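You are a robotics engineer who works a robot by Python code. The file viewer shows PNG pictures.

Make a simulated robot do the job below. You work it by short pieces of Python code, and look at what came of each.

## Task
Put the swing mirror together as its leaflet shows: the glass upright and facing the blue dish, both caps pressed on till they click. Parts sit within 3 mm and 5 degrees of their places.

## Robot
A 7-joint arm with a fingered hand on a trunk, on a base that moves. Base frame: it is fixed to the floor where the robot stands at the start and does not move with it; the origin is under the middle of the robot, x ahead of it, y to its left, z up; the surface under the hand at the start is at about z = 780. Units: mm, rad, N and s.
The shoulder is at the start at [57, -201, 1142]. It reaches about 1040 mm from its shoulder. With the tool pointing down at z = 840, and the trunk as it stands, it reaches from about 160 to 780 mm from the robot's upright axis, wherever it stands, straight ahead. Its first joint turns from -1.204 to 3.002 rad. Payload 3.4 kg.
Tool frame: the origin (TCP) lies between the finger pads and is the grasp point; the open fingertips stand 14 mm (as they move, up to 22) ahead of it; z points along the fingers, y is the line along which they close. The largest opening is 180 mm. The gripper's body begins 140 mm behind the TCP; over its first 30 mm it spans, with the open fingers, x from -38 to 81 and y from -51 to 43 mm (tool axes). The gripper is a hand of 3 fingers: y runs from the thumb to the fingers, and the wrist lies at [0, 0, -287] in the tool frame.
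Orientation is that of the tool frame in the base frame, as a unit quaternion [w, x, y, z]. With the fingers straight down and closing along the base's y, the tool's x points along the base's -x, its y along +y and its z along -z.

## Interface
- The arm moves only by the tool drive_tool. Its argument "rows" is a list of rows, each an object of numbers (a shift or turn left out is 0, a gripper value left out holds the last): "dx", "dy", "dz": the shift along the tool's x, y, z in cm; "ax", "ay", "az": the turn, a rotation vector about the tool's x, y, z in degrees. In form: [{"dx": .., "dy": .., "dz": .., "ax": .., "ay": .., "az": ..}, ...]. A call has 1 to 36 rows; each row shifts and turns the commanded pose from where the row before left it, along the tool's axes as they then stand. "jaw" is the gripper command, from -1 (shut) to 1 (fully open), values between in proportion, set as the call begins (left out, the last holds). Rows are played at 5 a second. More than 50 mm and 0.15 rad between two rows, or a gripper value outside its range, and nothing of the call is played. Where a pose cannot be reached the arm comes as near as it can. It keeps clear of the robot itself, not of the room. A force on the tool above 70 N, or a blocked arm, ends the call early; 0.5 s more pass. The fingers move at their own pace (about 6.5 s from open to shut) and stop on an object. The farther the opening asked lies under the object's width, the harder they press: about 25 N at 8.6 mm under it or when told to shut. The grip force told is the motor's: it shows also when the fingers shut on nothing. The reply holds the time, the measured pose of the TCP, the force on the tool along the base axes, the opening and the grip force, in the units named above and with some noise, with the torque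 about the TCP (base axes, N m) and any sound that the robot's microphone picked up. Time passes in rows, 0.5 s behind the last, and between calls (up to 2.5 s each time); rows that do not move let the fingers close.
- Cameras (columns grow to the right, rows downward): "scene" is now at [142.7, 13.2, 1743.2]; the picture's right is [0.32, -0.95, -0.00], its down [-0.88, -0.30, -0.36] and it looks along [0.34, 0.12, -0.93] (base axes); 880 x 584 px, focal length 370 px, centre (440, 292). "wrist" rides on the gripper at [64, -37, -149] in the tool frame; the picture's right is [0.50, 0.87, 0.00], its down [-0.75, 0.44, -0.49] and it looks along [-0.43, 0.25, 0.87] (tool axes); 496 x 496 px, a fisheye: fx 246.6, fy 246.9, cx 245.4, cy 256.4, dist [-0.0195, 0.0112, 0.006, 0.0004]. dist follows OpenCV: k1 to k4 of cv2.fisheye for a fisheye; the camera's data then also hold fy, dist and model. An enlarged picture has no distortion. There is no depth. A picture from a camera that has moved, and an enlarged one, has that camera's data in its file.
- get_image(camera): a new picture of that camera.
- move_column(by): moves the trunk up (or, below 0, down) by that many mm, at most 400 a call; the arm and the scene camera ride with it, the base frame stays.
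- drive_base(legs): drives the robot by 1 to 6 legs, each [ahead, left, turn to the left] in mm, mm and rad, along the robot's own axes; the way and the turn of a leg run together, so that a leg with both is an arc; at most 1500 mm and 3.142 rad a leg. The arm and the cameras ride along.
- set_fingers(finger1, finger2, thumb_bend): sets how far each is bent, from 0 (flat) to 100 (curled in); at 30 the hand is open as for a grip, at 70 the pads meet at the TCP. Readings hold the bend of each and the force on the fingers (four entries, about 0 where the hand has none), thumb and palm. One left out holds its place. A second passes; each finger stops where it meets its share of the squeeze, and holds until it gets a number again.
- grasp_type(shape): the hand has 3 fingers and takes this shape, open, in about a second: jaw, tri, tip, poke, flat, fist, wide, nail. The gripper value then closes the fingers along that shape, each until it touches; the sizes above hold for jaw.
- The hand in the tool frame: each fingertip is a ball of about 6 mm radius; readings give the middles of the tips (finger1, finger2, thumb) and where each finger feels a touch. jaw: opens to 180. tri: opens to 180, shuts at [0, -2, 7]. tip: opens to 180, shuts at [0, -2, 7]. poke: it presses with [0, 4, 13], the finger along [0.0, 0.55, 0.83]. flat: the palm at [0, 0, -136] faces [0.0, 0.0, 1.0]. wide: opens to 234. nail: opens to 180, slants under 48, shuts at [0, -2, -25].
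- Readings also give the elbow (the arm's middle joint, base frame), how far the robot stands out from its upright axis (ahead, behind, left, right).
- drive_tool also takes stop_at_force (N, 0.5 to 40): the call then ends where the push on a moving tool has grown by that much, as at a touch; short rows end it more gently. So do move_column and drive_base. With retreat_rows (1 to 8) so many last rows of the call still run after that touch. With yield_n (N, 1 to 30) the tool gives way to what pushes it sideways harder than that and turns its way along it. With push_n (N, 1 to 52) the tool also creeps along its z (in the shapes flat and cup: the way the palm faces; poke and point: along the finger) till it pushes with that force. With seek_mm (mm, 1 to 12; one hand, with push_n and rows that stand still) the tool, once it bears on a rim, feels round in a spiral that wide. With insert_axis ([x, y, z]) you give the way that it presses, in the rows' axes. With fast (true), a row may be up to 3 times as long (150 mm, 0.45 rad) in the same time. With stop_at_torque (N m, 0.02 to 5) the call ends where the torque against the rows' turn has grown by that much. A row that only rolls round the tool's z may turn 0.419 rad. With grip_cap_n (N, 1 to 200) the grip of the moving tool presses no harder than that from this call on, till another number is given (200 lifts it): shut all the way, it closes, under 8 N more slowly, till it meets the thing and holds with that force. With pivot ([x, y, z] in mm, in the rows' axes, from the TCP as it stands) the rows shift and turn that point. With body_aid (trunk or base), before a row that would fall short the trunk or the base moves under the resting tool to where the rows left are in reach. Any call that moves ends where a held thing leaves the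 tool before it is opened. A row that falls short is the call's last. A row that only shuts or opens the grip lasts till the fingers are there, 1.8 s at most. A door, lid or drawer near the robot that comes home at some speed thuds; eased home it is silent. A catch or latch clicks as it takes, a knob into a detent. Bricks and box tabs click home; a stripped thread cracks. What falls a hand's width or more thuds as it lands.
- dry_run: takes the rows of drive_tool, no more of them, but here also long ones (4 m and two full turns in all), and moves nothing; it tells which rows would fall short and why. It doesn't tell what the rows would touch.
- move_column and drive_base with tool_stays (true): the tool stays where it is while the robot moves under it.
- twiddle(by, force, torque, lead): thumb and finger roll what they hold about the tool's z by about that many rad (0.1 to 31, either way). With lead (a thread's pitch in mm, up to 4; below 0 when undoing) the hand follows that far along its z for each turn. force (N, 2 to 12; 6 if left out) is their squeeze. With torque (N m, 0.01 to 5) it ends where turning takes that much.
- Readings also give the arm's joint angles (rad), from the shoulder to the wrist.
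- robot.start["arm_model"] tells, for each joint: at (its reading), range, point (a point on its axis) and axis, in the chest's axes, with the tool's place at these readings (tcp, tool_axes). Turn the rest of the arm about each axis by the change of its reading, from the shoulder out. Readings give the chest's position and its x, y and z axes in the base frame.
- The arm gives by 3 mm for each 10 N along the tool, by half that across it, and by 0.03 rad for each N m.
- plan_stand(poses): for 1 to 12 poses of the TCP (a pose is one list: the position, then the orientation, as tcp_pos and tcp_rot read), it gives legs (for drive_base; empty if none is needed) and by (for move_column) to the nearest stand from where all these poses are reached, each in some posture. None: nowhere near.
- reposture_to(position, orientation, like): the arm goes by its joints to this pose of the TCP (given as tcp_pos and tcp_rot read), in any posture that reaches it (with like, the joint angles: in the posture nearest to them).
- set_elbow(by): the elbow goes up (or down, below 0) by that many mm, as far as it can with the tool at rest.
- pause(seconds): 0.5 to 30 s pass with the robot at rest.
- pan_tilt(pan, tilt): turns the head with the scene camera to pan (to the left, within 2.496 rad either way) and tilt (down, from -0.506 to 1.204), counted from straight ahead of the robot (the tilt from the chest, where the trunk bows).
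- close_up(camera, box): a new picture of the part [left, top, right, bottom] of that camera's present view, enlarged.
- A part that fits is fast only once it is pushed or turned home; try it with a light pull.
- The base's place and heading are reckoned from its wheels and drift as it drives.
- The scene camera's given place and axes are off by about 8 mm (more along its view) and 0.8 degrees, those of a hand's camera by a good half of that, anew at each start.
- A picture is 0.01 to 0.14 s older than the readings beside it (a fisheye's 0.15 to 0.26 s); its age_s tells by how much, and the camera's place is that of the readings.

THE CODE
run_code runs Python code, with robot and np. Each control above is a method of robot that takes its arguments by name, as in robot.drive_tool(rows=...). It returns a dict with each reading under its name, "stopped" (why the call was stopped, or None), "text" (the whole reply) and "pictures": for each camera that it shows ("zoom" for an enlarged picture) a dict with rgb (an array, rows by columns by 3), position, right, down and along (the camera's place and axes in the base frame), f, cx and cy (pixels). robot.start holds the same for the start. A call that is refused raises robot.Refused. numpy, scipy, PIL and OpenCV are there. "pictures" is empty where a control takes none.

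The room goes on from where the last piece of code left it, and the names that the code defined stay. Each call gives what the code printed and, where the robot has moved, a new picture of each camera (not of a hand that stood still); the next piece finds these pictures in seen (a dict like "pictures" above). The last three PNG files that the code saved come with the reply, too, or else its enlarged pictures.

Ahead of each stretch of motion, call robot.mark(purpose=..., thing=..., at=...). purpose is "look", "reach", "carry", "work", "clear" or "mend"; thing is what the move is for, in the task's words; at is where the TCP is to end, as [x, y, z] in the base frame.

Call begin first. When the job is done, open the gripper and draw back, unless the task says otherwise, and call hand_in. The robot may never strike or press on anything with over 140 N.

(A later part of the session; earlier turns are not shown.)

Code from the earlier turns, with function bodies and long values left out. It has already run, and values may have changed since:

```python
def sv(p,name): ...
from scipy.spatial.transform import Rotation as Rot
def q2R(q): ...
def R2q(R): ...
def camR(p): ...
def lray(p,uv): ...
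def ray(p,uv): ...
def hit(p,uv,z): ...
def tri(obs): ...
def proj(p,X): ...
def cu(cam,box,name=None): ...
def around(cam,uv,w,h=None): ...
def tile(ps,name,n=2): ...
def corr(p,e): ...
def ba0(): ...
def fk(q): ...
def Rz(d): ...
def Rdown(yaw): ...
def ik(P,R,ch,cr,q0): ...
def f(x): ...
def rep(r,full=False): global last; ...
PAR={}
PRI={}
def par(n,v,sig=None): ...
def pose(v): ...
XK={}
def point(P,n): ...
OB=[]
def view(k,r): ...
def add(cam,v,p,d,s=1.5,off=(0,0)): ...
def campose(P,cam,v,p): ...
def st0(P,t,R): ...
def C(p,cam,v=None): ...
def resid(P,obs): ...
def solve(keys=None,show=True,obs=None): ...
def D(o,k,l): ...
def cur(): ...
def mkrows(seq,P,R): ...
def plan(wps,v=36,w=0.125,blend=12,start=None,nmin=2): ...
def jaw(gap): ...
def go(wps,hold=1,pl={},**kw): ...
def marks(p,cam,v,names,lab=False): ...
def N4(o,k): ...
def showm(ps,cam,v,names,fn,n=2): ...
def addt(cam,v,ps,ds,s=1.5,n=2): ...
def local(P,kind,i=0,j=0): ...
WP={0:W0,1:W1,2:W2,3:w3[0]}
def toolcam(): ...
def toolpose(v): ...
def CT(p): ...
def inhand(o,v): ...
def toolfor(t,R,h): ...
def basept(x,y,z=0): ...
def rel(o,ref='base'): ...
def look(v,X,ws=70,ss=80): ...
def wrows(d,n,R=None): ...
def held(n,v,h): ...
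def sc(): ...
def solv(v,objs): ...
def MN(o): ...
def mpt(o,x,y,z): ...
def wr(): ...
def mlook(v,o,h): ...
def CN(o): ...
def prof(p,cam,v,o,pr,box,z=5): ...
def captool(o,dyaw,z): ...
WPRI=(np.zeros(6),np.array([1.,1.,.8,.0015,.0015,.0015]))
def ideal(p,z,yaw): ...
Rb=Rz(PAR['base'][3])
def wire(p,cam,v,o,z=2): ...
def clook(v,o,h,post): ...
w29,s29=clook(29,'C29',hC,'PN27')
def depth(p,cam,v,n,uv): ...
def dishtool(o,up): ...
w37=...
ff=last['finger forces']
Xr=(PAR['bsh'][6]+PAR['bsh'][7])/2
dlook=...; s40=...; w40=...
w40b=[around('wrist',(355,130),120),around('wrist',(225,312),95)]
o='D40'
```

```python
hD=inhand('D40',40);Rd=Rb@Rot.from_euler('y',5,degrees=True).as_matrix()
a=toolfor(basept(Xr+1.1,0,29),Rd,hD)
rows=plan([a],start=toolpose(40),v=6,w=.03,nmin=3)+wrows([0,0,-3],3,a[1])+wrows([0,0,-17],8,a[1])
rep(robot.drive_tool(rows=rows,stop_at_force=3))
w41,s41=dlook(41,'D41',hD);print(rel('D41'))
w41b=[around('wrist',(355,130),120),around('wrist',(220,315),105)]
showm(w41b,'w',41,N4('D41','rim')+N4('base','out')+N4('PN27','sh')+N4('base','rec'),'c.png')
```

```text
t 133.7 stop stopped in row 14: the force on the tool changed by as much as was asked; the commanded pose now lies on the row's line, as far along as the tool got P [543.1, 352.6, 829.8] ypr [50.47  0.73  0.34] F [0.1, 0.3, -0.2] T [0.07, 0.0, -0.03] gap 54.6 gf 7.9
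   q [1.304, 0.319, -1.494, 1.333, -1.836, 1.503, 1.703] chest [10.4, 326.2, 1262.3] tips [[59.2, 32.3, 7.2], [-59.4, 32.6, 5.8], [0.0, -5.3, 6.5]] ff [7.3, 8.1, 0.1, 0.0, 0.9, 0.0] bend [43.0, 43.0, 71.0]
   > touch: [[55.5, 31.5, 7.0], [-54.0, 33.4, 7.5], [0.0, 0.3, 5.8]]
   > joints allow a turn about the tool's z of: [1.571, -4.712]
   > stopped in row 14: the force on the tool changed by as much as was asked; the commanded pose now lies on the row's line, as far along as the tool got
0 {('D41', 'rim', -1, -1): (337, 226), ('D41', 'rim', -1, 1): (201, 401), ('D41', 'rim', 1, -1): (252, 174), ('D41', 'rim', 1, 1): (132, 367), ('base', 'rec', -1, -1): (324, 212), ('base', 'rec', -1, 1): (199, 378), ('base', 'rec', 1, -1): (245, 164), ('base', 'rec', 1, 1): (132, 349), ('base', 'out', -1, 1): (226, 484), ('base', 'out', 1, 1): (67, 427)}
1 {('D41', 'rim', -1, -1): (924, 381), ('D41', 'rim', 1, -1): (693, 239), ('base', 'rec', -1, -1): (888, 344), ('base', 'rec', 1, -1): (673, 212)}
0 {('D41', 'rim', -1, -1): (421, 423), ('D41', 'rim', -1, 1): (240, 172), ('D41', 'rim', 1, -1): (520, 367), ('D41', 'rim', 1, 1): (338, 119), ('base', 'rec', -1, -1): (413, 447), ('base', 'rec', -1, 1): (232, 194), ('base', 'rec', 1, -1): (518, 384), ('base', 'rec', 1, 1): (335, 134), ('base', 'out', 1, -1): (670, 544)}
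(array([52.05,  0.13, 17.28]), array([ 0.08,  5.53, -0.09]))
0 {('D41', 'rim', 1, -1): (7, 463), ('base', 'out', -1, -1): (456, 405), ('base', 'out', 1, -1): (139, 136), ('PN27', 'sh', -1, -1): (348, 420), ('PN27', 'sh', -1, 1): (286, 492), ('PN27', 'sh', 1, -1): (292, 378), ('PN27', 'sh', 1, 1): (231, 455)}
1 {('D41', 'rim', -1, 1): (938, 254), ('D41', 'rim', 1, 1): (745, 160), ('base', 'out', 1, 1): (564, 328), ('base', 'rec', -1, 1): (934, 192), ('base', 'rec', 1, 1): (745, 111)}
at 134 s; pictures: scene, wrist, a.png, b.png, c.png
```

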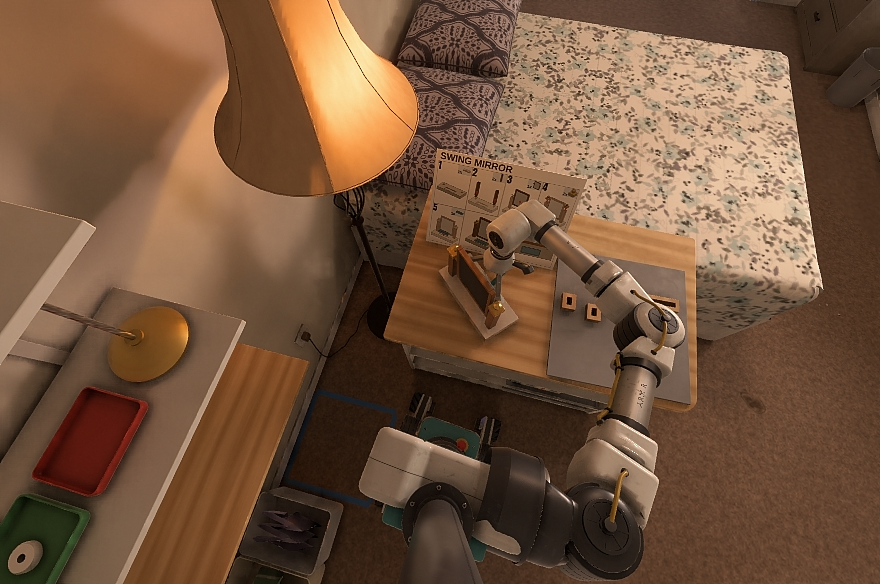

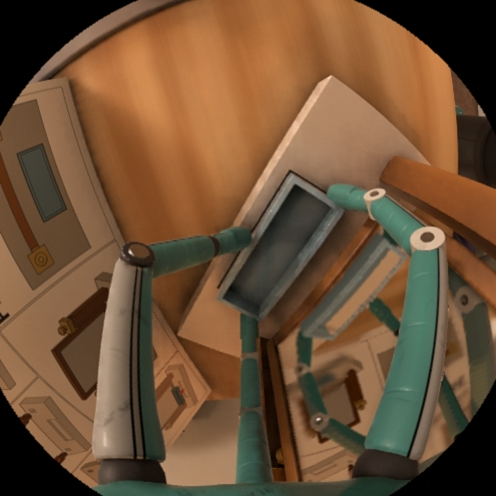

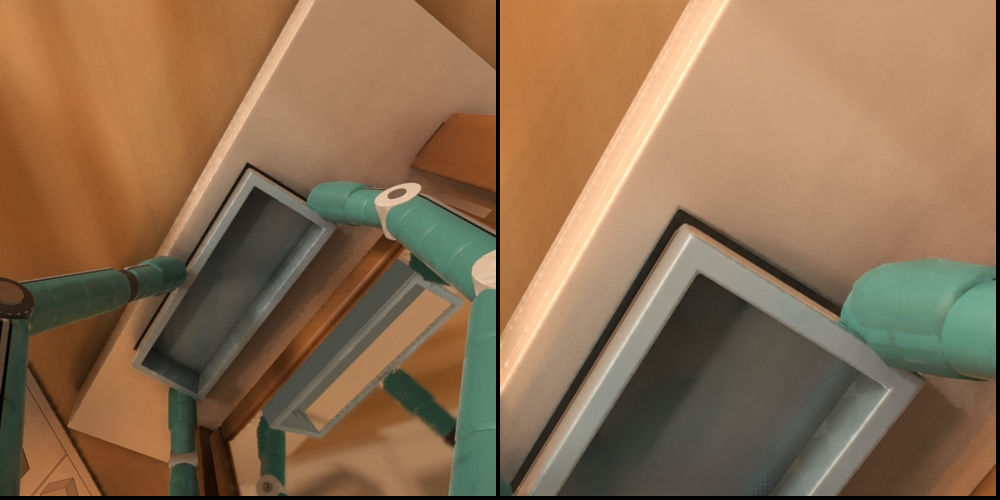

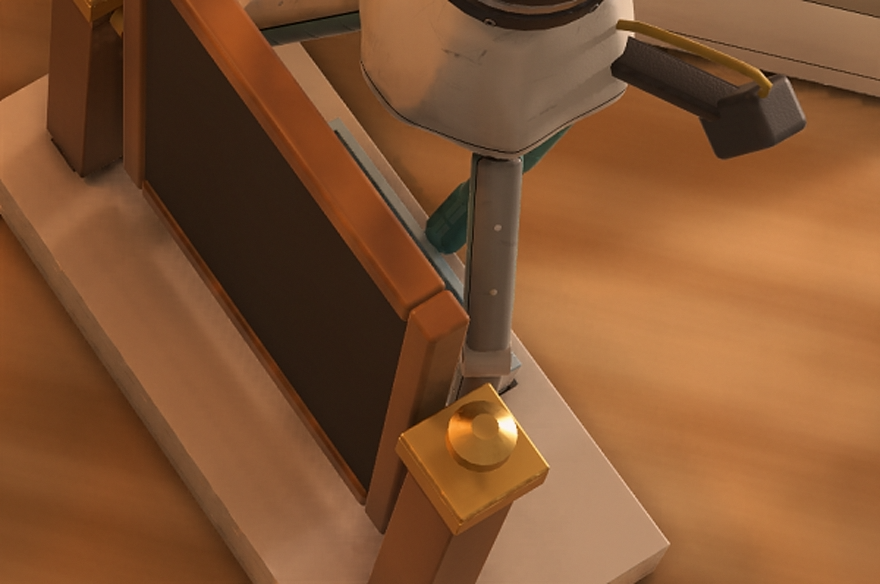

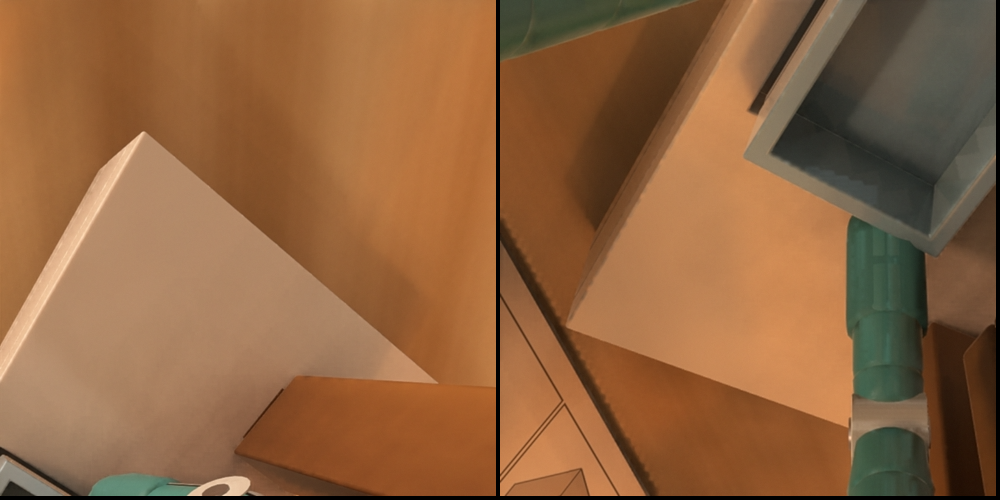

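```python
o='D41'
addt('w',41,w41b,[{**D('base','out',{(1,-1):(143,131)}),**D('PN27','sh',{(1,-1):(297,376),(1,1):(234,453)})},{**D('base','out',{(1,1):(567,326)}),**D(o,'rim',{(1,1):(744,157),(-1,1):(937,257)}),**D('base','rec',{(1,1):(747,110)})}]);PRI['w41']=WPRI
addt('w',41,w41,[{},{**D(o,'rim',{(-1,-1):(925,381),(1,-1):(694,238)}),**D('base','rec',{(1,-1):(679,206)})}])
add('s',41,s41,{**D(o,'rim',{(1,1):(341,117),(1,-1):(521,367)}),**D('base','out',{(1,-1):(669,544)}),**D('base','rec',{(1,-1):(518,384)})})
solv(41,[o]);print(rel(o),inhand(o,41),PAR['bsh'][6:],PAR['dsh'])
print('foot',depth(w37[0],'w',37,('dish2','rim',1,1),(103,327)))
for i in(-1,1):
    for j in(-1,1): print(i,j,Rb.T@(mpt(o,i*20.8,j*54.8,-20)-PAR['base'][:3]))
tile([around('wrist',(300,190),55),around('wrist',(325,315),80)],'a.png')
```

```text
cost 4.7 n 28 bad []
D41 [526.86 367.32 828.01 -39.44   5.11   4.69] +- [0.2  0.24 0.46 0.16 0.64 0.61]
(array([52.6 ,  0.85, 17.12]), array([-0.25,  6.92,  0.42])) (array([-0.17, 22.08,  1.81]), array([[-0.01, -1.  ,  0.02],
       [-0.99,  0.  , -0.12],
       [ 0.12, -0.02, -0.99]])) [30.28 73.97 55.77] [20.81 54.85]
foot (array([17.08]), array([1.1 , 0.09]))
-1 -1 [ 29.3  -53.73  -0.59]
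-1 1 [29.77 55.86  0.15]
1 -1 [ 70.6  -53.88  -5.61]
1 1 [71.07 55.72 -4.87]
at 134 s; pictures: a.png
```

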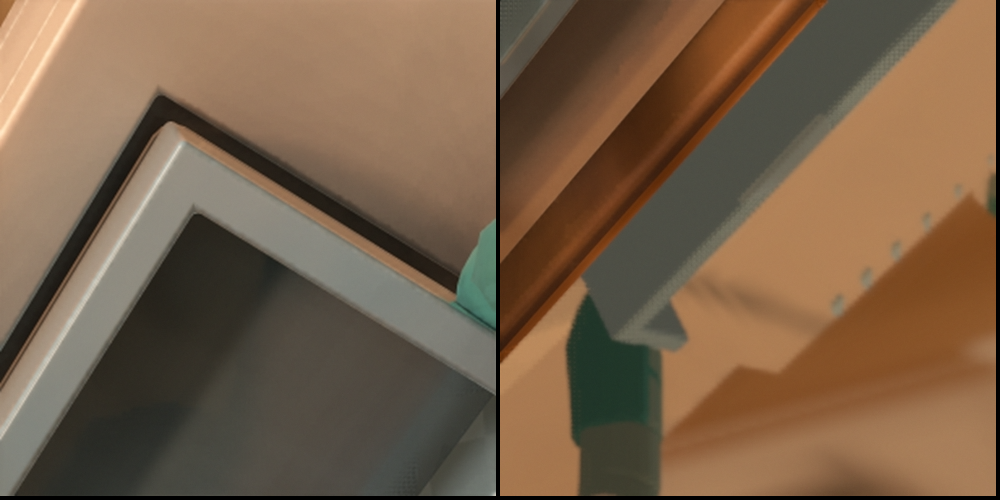

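```python
rep(robot.drive_tool(rows=wrows(Rb@[2.1,-0.8,0.3],2)+wrows([0,0,-9],7),stop_at_force=4))
hD=inhand('D41',41)
w42,s42=dlook(42,'D42',hD);print(rel('D42'))
w42b=[around('wrist',(355,130),120),around('wrist',(220,315),105)]
showm(w42b,'w',42,N4('D42','rim')+N4('base','out')+N4('PN27','sh')+N4('base','rec'),'c.png')
```

```text
t 136.4 stop stopped in row 9: the force on the tool changed by as much as was asked; the commanded pose now lies on the row's line, as far along as the tool got P [542.5, 351.6, 824.9] ypr [50.67  0.36  0.04] F [-1.4, 0.9, 3.0] T [0.21, -0.07, 0.07] gap 54.6 gf 8.8
   q [1.297, 0.323, -1.496, 1.335, -1.845, 1.489, 1.702] chest [9.5, 327.0, 1262.2] tips [[59.0, 32.3, 7.8], [-59.3, 33.6, 8.6], [0.6, -4.2, 6.8]] ff [7.2, 9.3, 0.0, 0.0, 0.9, 0.0] bend [43.0, 43.0, 71.0]
   > touch: [[55.3, 32.9, 7.1], [-57.2, 34.4, 10.5], [0.0, 1.1, 7.6]]
   > joints allow a turn about the tool's z of: [1.396, -4.712]
   > stopped in row 9: the force on the tool changed by as much as was asked; the commanded pose now lies on the row's line, as far along as the tool got
0 {('D42', 'rim', -1, -1): (338, 226), ('D42', 'rim', -1, 1): (200, 401), ('D42', 'rim', 1, -1): (253, 173), ('D42', 'rim', 1, 1): (131, 366), ('base', 'rec', -1, -1): (330, 215), ('base', 'rec', -1, 1): (201, 384), ('base', 'rec', 1, -1): (248, 165), ('base', 'rec', 1, 1): (131, 354), ('base', 'out', -1, 1): (228, 490), ('base', 'out', 1, 1): (65, 432)}
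1 {('D42', 'rim', -1, -1): (925, 381), ('D42', 'rim', 1, -1): (694, 236), ('base', 'rec', -1, -1): (905, 352), ('base', 'rec', 1, -1): (683, 215)}
0 {('D42', 'rim', -1, -1): (419, 428), ('D42', 'rim', -1, 1): (240, 175), ('D42', 'rim', 1, -1): (517, 373), ('D42', 'rim', 1, 1): (337, 125), ('base', 'rec', -1, -1): (413, 447), ('base', 'rec', -1, 1): (232, 194), ('base', 'rec', 1, -1): (518, 384), ('base', 'rec', 1, 1): (335, 135), ('base', 'out', 1, -1): (669, 544)}
(array([52.43,  0.36, 11.99]), array([-0.15,  6.66,  0.69]))
0 {('D42', 'rim', 1, -1): (8, 461), ('base', 'out', -1, -1): (480, 407), ('base', 'out', 1, -1): (153, 125), ('PN27', 'sh', -1, -1): (368, 422), ('PN27', 'sh', -1, 1): (301, 496), ('PN27', 'sh', 1, -1): (310, 378), ('PN27', 'sh', 1, 1): (245, 458), ('base', 'rec', 1, -1): (2, 450)}
1 {('D42', 'rim', -1, 1): (937, 257), ('D42', 'rim', 1, 1): (744, 157), ('base', 'out', 1, 1): (560, 342), ('base', 'rec', -1, 1): (938, 208), ('base', 'rec', 1, 1): (744, 124)}
at 136 s; pictures: scene, wrist, a.png, b.png, c.png
```

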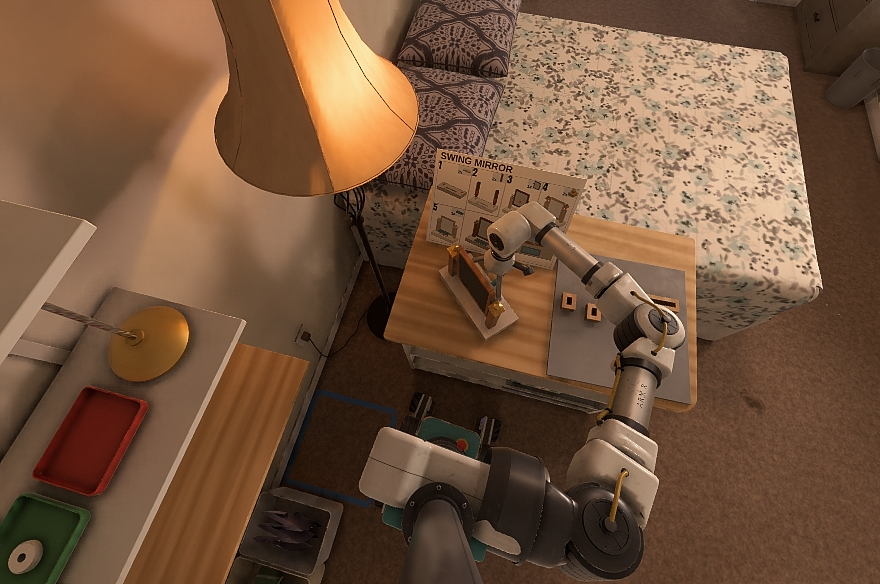

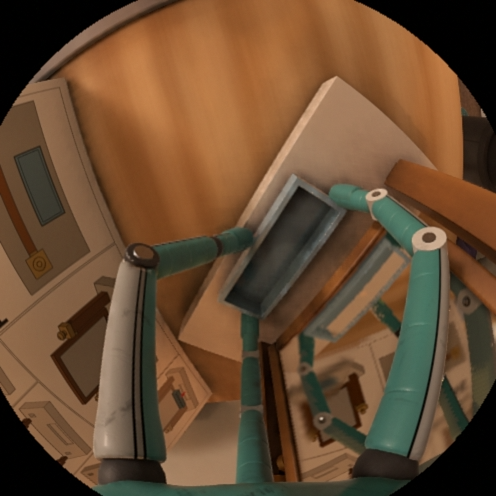

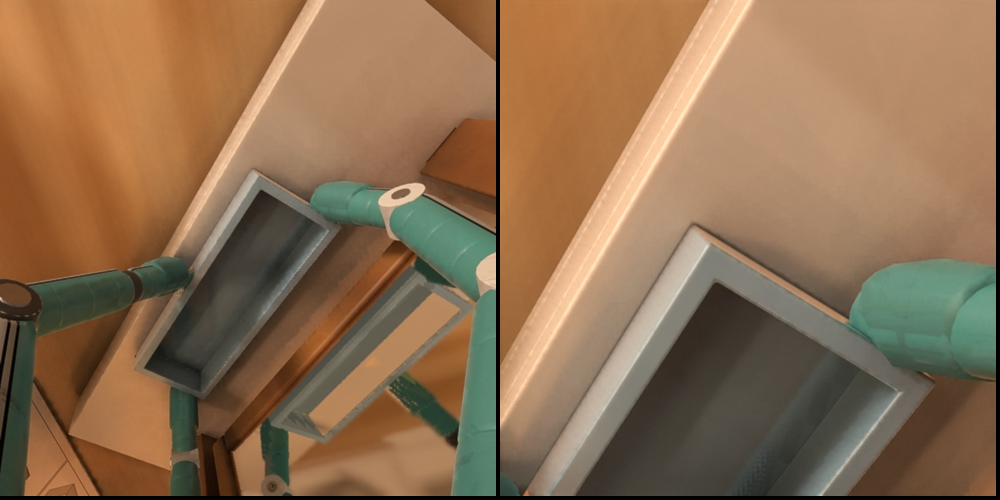

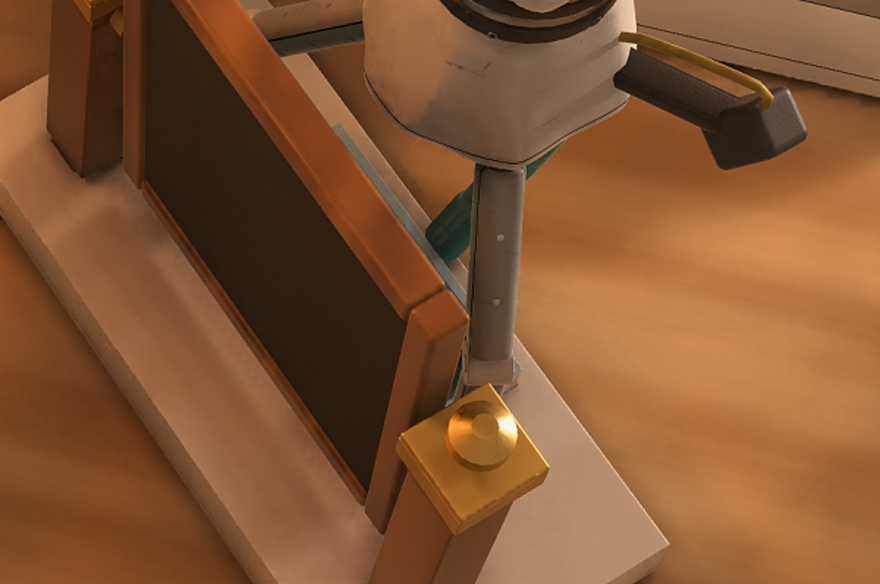

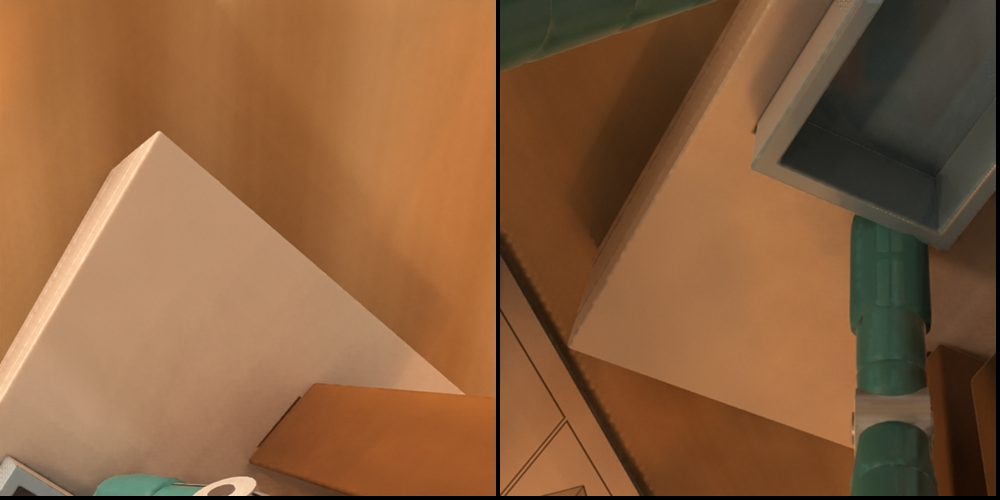

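```python
end=basept(175,-55,150)
robot.mark(purpose='clear',thing='blue dish',at=end.tolist())
rep(robot.set_fingers(finger1=37.5,finger2=37.5,thumb_bend=63))
P,R=cur()
if max(last['finger forces'])<4:
    go([(P+Rb@[2,0,30],R),(end,R)],hold=1,pl=dict(blend=7,v=26),jaw=1)
    view(43,last);WP[43]=wr();par('DF',np.r_[basept(Xr,0,12),PAR['base'][3],0,0])
    w43=[around('wrist',proj(C(WP[43],'w'),basept(40,0,0)),150),around('wrist',proj(C(WP[43],'w'),basept(Xr,0,10)),80)]
    showm(w43,'w',43,N4('DF','rim')+N4('base','out'),'a.png')
    s43=[around('scene',proj(C(sc(),'s'),basept(0,j*85,100)),85) for j in(1,-1)];showm(s43,'s',43,N4('MS','mt')+N4('MS','mj')+CN('CF')+CN('CN')+N4('base','out')+N4('DF','rim')+N4('PN27','sh')+N4('PF32','sh'),'b.png',1)
```

```text
t 137.7 stop None P [544.3, 351.9, 825.2] ypr [50.41  0.66 -0.07] F [0.0, 0.9, 1.3] T [0.14, -0.01, 0.03] gap 78.3 gf 1.2
   q [1.297, 0.321, -1.497, 1.332, -1.847, 1.492, 1.703] chest [10.5, 327.0, 1261.9] tips [[70.2, 40.9, 6.9], [-65.9, 37.8, 6.8], [-0.2, -22.0, 7.2]] ff [0.0, 1.8, 0.0, 0.0, 0.1, 0.0] bend [37.0, 39.0, 63.0]
   > mean force: [-0.59, 0.17, 1.3]
   > touch: [-, [-70.7, 38.8, 14.8], -]
11 rows
t 140.3 stop None P [586.8, 246.5, 959.5] ypr [50.41  0.77 -0.02] F [-0.2, 0.4, -0.4] T [0.02, 0.01, 0.0] gap 179.0 gf 0.0
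   q [1.471, 0.518, -1.4, 1.377, -1.707, 1.669, 1.534] chest [9.9, 326.5, 1263.1] tips [[83.8, 47.6, 7.0], [-83.4, 48.0, 6.8], [-0.8, -96.6, 7.0]] ff [0.0, 0.0, 0.1, 0.0, 0.1, 0.0] bend [30.0, 30.0, 30.0]
   > joints allow a turn about the tool's z of: [1.396, -4.538]
0 {('DF', 'rim', -1, -1): (308, 171), ('DF', 'rim', -1, 1): (173, 334), ('DF', 'rim', 1, -1): (235, 131), ('DF', 'rim', 1, 1): (106, 303), ('base', 'out', -1, 1): (190, 447), ('base', 'out', 1, 1): (18, 376)}
1 {('DF', 'rim', -1, -1): (949, 105), ('DF', 'rim', -1, 1): (676, 434), ('DF', 'rim', 1, -1): (802, 24), ('DF', 'rim', 1, 1): (541, 372)}
0 {('MS', 'mt', -1, -1): (480, 118), ('MS', 'mt', 1, -1): (438, 142), ('MS', 'mj', -1, -1): (505, 152), ('MS', 'mj', -1, 1): (818, 579), ('MS', 'mj', 1, -1): (463, 176), ('CF', 'ct', -1, -1): (398, 248), ('CF', 'ct', -1, 1): (336, 158), ('CF', 'ct', 1, -1): (498, 194), ('CF', 'ct', 1, 1): (435, 105), ('CF', 'knob'): (420, 137), ('base', 'out', -1, 1): (247, 386), ('base', 'out', 1, 1): (577, 200), ('DF', 'rim', -1, 1): (573, 454), ('DF', 'rim', 1, 1): (689, 387), ('PF32', 'sh', -1, -1): (388, 453), ('PF32', 'sh', -1, 1): (347, 393), ('PF32', 'sh', 1, -1): (453, 417), ('PF32', 'sh', 1, 1): (412, 357)}
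1 {('MS', 'mt', -1, 1): (492, 707), ('MS', 'mt', 1, 1): (448, 734), ('MS', 'mj', -1, 1): (465, 670), ('MS', 'mj', 1, 1): (421, 697), ('CN', 'ct', -1, -1): (481, 946), ('CN', 'ct', -1, 1): (406, 846), ('CN', 'ct', 1, -1): (582, 881), ('CN', 'ct', 1, 1): (507, 782), ('CN', 'knob'): (506, 834), ('base', 'out', 1, -1): (727, 973), ('DF', 'rim', -1, -1): (431, 840), ('DF', 'rim', 1, -1): (550, 769), ('PN27', 'sh', -1, -1): (418, 1090), ('PN27', 'sh', -1, 1): (370, 1024), ('PN27', 'sh', 1, -1): (484, 1048), ('PN27', 'sh', 1, 1): (435, 982)}
at 140 s; pictures: scene, wrist, a.png, b.png
```

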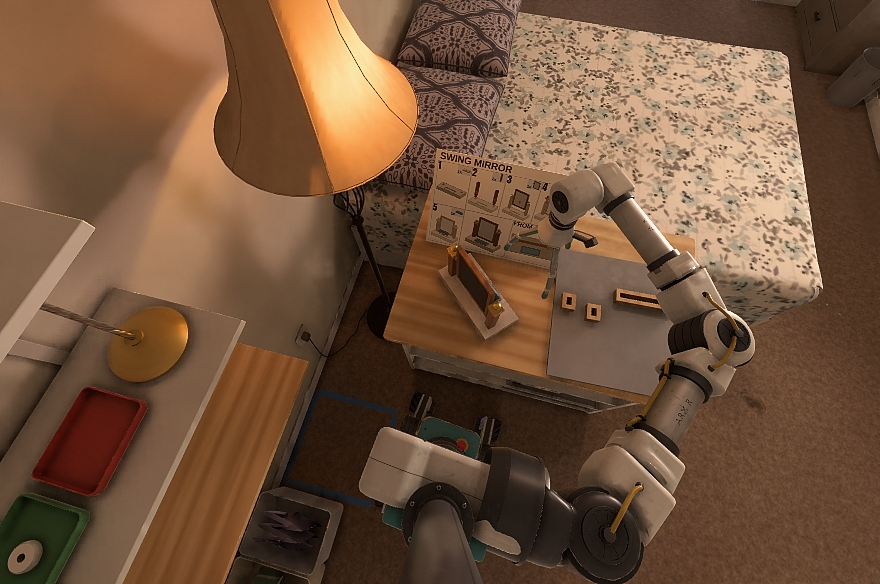

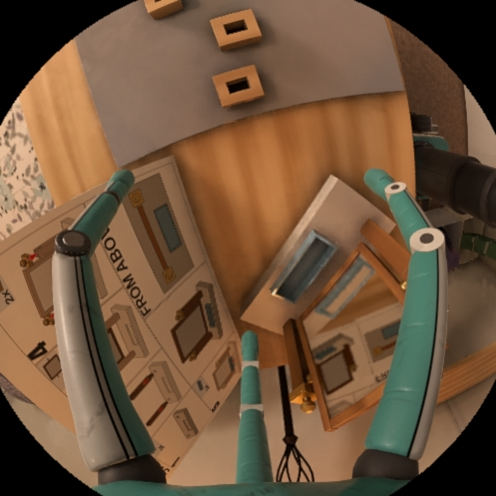

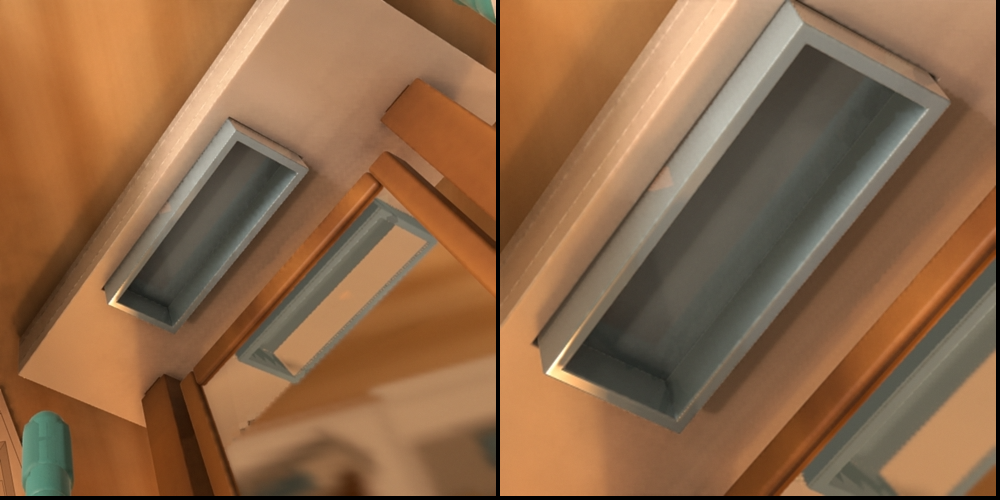

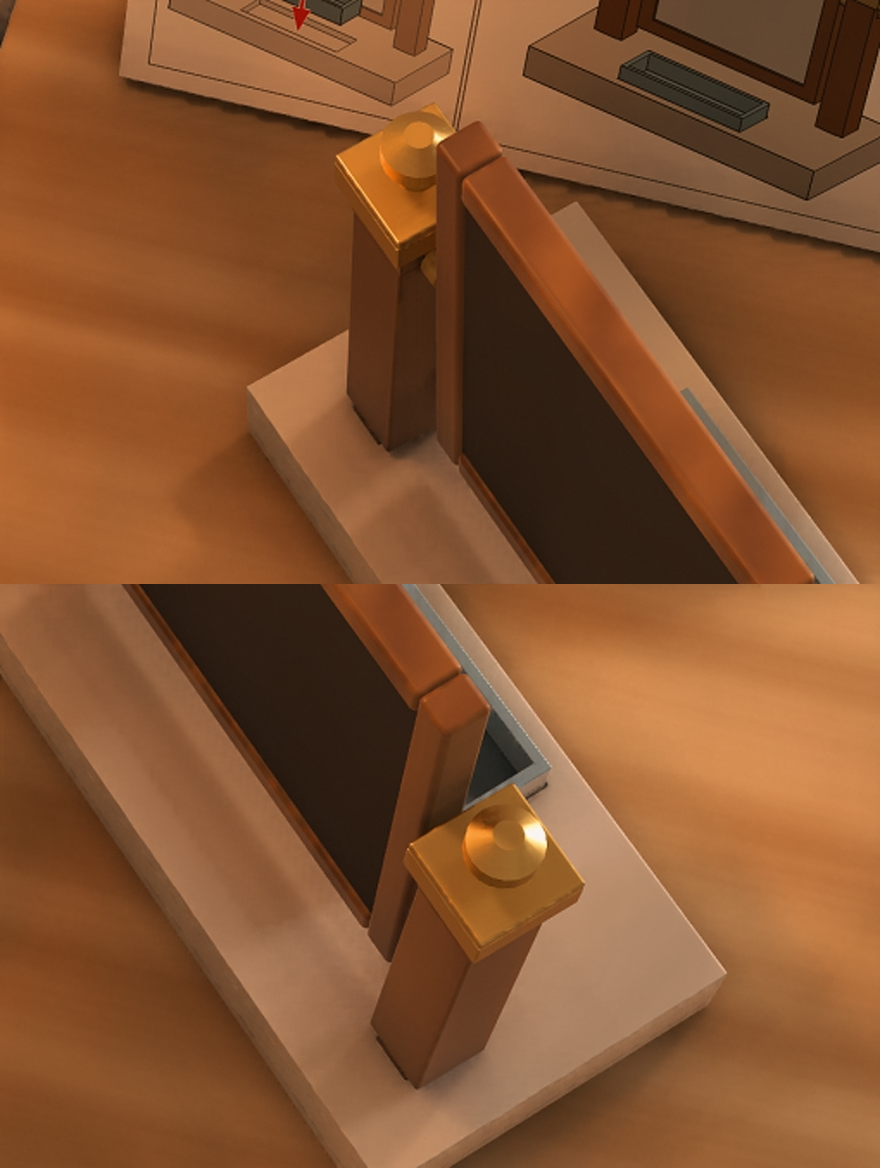

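```python
addt('w',43,w43,[D('base','out',{(1,1):(19,373)}),{**D('DF','rim',{(-1,-1):(950,102),(-1,1):(679,433),(1,-1):(803,23),(1,1):(543,371)}),**D('base','rec',{(1,1):(532,341),(-1,-1):(940,77)})}]);PRI['w43']=WPRI
add('w',43,w43[0],D('PN27','sh',{(1,-1):(414,78),(1,1):(380,121)}))
par('MF',PAR['MS'].copy());o='MF'
addt('s',43,s43,[{**D(o,'mt',{(-1,-1):(479,120),(1,-1):(437,144)}),**D(o,'mj',{(-1,-1):(504,153),(1,-1):(461,178)}),**D('CF','ct',{(-1,-1):(399,247),(-1,1):(336,157),(1,1):(436,103)}),('CF','knob'):(419,135),**D('base','out',{(-1,1):(246,387),(1,1):(576,201)}),**D('DF','rim',{(1,1):(688,387)})},
 {**D(o,'mt',{(-1,1):(491,707),(1,1):(448,734)}),**D(o,'mj',{(-1,1):(464,670),(1,1):(420,697)}),**D('CN','ct',{(-1,-1):(481,948),(-1,1):(409,846),(1,-1):(585,883),(1,1):(514,784)}),('CN','knob'):(509,837),**D('base','out',{(1,-1):(727,973)}),**D('DF','rim',{(1,-1):(551,768)})}],n=1)
solv(43,['DF','CF','CN','MF'])
for k in['DF','CF','CN','MF']: print(k,rel(k))
w43c=[around('wrist',(315,400),75),around('wrist',(400,285),90)];showm(w43c,'w',43,N4('MF','mt')+CN('CF')+N4('CF','cb')+[('MF','col',0,1),('MF','col',0,-1)],'a.png')
print('board corner',hit(C(WP[43],'w',43),(119,167),787),PAR['mat11'])
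```

```text
cost 4.8 n 62 bad []
DF [526.02 366.96 823.75 -38.7    0.05  -0.05] +- [0.26 0.32 0.55 0.2  0.72 0.61]
CF [544.87 475.91 962.31 -39.73  -0.17  -0.78] +- [ 5.84  1.65 10.89  0.66  1.08  1.1 ]
CN [422.05 321.76 957.08 -39.35  -1.04  -0.26] +- [3.18 0.38 8.03 0.57 1.06 1.05]
MF [486.65 400.17 929.79 141.19  -1.85  -0.91] +- [ 8.57  4.   12.13  0.8   2.7   2.56]
DF (array([52.17,  0.05, 12.86]), array([ 0.31,  0.01, -0.07]))
CF (array([ -1.76,  96.58, 151.42]), array([-0.73, -0.62, -0.5 ]))
CN (array([  -0.18, -100.52,  146.19]), array([-0.34, -0.98,  0.45]))
MF (array([  0.68,   1.07, 118.9 ]), array([-179.79,   -2.01,    0.46]))
0 {('MF', 'mt', -1, -1): (283, 402), ('MF', 'mt', 1, -1): (324, 411), ('CF', 'ct', -1, -1): (277, 201), ('CF', 'ct', -1, 1): (207, 251), ('CF', 'ct', 1, -1): (190, 172), ('CF', 'ct', 1, 1): (122, 225), ('CF', 'knob'): (221, 299), ('CF', 'cb', -1, -1): (263, 153), ('CF', 'cb', -1, 1): (195, 205), ('CF', 'cb', 1, -1): (177, 123), ('CF', 'cb', 1, 1): (111, 177), ('MF', 'col', 0, -1): (184, 85)}
1 {('MF', 'mt', -1, 1): (976, 489), ('MF', 'col', 0, 1): (726, 224)}
board corner [755.83 176.51 787.  ] [779.45 172.65 786.37]
at 140 s; pictures: a.png
```

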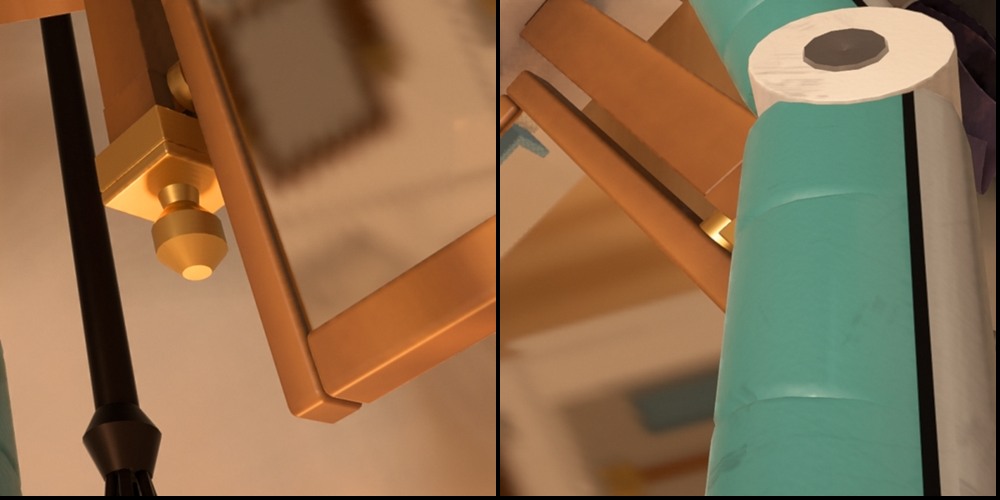

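```python
add('w',43,w43c[0],{**D('CF','ct',{(1,-1):(168,151),(1,1):(103,204)}),('CF','knob'):(197,273),**D('MF','mt',{(-1,-1):(292,412),(1,-1):(332,421)})},2)
addt('w',43,w43c,[{('MF','col',0,-1):(183,88)},{('MF','col',0,1):(724,227)}],4)
solv(43,['DF','CF','MF'])
add('w',29,w29[0],{('CN','knob'):(246,415),**D('CN','ct',{(1,-1):(276,236),(-1,-1):(366,385)}),**D('base','out',{(-1,-1):(378,203)}),**D('base','rec',{(-1,-1):(49,140)})},2);add('w',29,w29[1],D('base','out',{(1,-1):(707,129)}),off=(500,0));PRI['w29']=WPRI
solve(['CN','w29'],obs=[x for x in OB if x[3][0]=='CN' or x[1]==29])
for k in['DF','CF','CN','MF']: print(k,rel(k))
```

```text
cost 8.6 n 76 bad []
DF [526.01 366.94 823.67 -38.68   0.01  -0.14] +- [0.24 0.29 0.51 0.19 0.71 0.59]
CF [548.92 477.03 955.14 -39.52  -0.51  -0.99] +- [0.34 0.29 0.51 0.6  0.88 0.96]
MF [487.61 398.5  931.79 141.14  -3.18  -2.05] +- [0.85 1.03 0.68 0.15 0.64 0.72]
cost 10.4 n 22 bad []
CN [423.23 321.85 954.36 -39.15  -0.17  -0.57] +- [0.32 0.19 0.78 0.53 0.77 0.94]
DF (array([52.17,  0.02, 12.79]), array([ 0.32, -0.08, -0.11]))
CF (array([  0.68, 100.  , 144.25]), array([-0.51, -1.02, -0.45]))
CN (array([  0.68, -99.71, 143.47]), array([-0.15, -0.49, -0.34]))
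MF (array([  2.47,   0.38, 120.9 ]), array([-179.79,   -3.76,    0.41]))
at 140 s; pictures: none, as the robot has not moved
```

```python
par('mbot',[103],[10]);XK['mb']=lambda P,i,j:[i*P['msh'][1],j*P['msh'][2],-P['mbot'][0]];XK['mbj']=lambda P,i,j:[i*P['msh'][1],j*P['msh'][5],-P['mbot'][0]]
PAR['MF']=PAR['MS'].copy()
nm=N4('MF','mb')+N4('MF','mbj')
wb=[around('wrist',proj(C(WP[43],'w',43),mpt('MF',0,j*80,-100)),50) for j in(1,-1)];showm(wb,'w',43,nm+N4('PN27','sh')+N4('PF32','sh'),'a.png')
sb=[around('scene',proj(C(sc(),'s',43),mpt('MF',0,j*75,-10)),68) for j in(1,-1)];showm(sb,'s',43,nm+N4('MF','mt')+N4('MF','mj'),'b.png',1)
```

```text
0 {('MF', 'mb', -1, 1): (190, 233), ('MF', 'mb', 1, 1): (245, 264), ('MF', 'mbj', -1, 1): (144, 285), ('MF', 'mbj', 1, 1): (200, 316), ('PN27', 'sh', -1, -1): (383, 85), ('PN27', 'sh', -1, 1): (286, 196), ('PN27', 'sh', 1, -1): (281, 25), ('PN27', 'sh', 1, 1): (186, 139)}
1 {('MF', 'mb', -1, -1): (709, 212), ('MF', 'mb', 1, -1): (760, 233), ('MF', 'mbj', -1, -1): (741, 175), ('MF', 'mbj', 1, -1): (792, 196), ('PF32', 'sh', -1, -1): (754, 209), ('PF32', 'sh', -1, 1): (691, 279), ('PF32', 'sh', 1, -1): (666, 170), ('PF32', 'sh', 1, 1): (605, 241)}
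0 {('MF', 'mb', -1, 1): (432, 426), ('MF', 'mb', 1, 1): (386, 455), ('MF', 'mbj', -1, 1): (404, 386), ('MF', 'mbj', 1, 1): (358, 414), ('MF', 'mt', -1, 1): (530, 138), ('MF', 'mt', 1, 1): (475, 172), ('MF', 'mj', -1, 1): (496, 92), ('MF', 'mj', 1, 1): (441, 125)}
1 {('MF', 'mb', -1, -1): (443, 1018), ('MF', 'mb', 1, -1): (398, 1045), ('MF', 'mbj', -1, -1): (469, 1055), ('MF', 'mbj', 1, -1): (424, 1082), ('MF', 'mt', -1, -1): (467, 649), ('MF', 'mt', 1, -1): (414, 680), ('MF', 'mj', -1, -1): (498, 691), ('MF', 'mj', 1, -1): (445, 722)}
at 140 s; pictures: a.png, b.png
```

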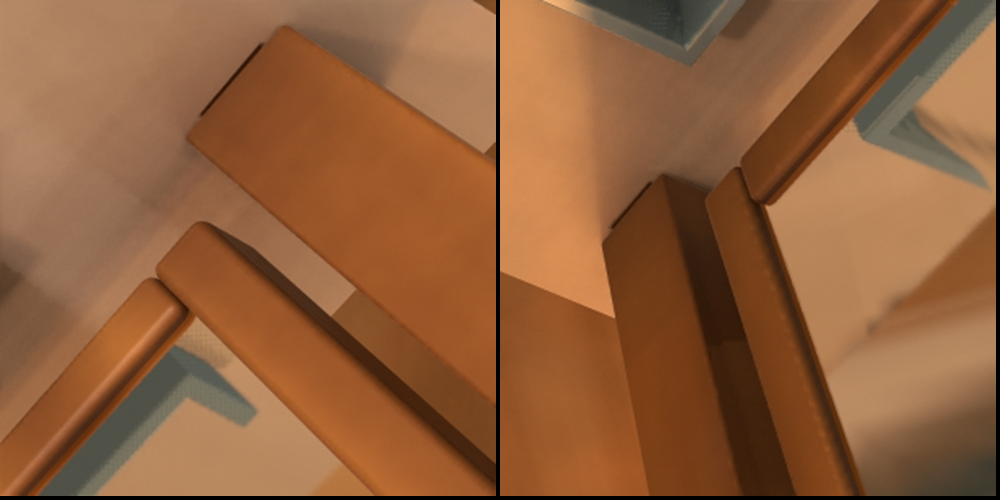

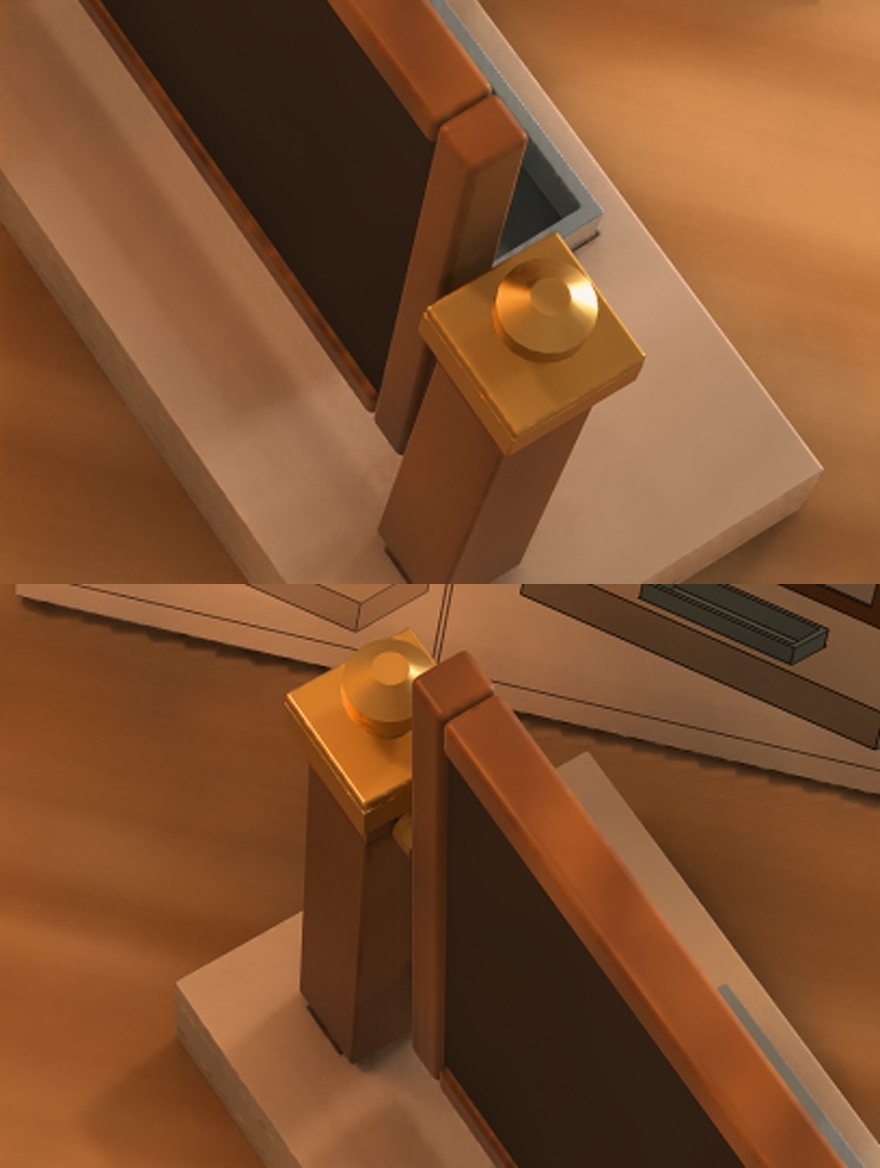

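```python
addt('w',43,wb,[{('MF','mb',-1,1):(200,222),('MF','mbj',-1,1):(155,273)},{('MF','mb',-1,-1):(705,203),('MF','mbj',-1,-1):(738,166)}],2.5)
addt('s',43,sb,[{('MF','mb',1,1):(402,455),('MF','mbj',1,1):(375,415)},{('MF','mb',1,-1):(413,1045),('MF','mbj',1,-1):(439,1080)}],2,n=1)
solv(43,['MF','mbot']);print(rel('MF'))
```

```text
cost 15.3 n 92 bad [('w', 43, ('MF', 'col', 0, 1), [15.0, 0.2])]
MF [485.77 399.03 932.27 140.99  -2.02  -1.68] +- [0.16 0.15 0.3  0.09 0.07 0.08]
mbot [102.72] +- [0.42]
(array([  0.71,  -0.36, 121.38]), array([-179.98,   -2.62,   -0.03]))
at 140 s; pictures: none, as the robot has not moved
```

Request:
hand_in()

```text
Handed in.
```

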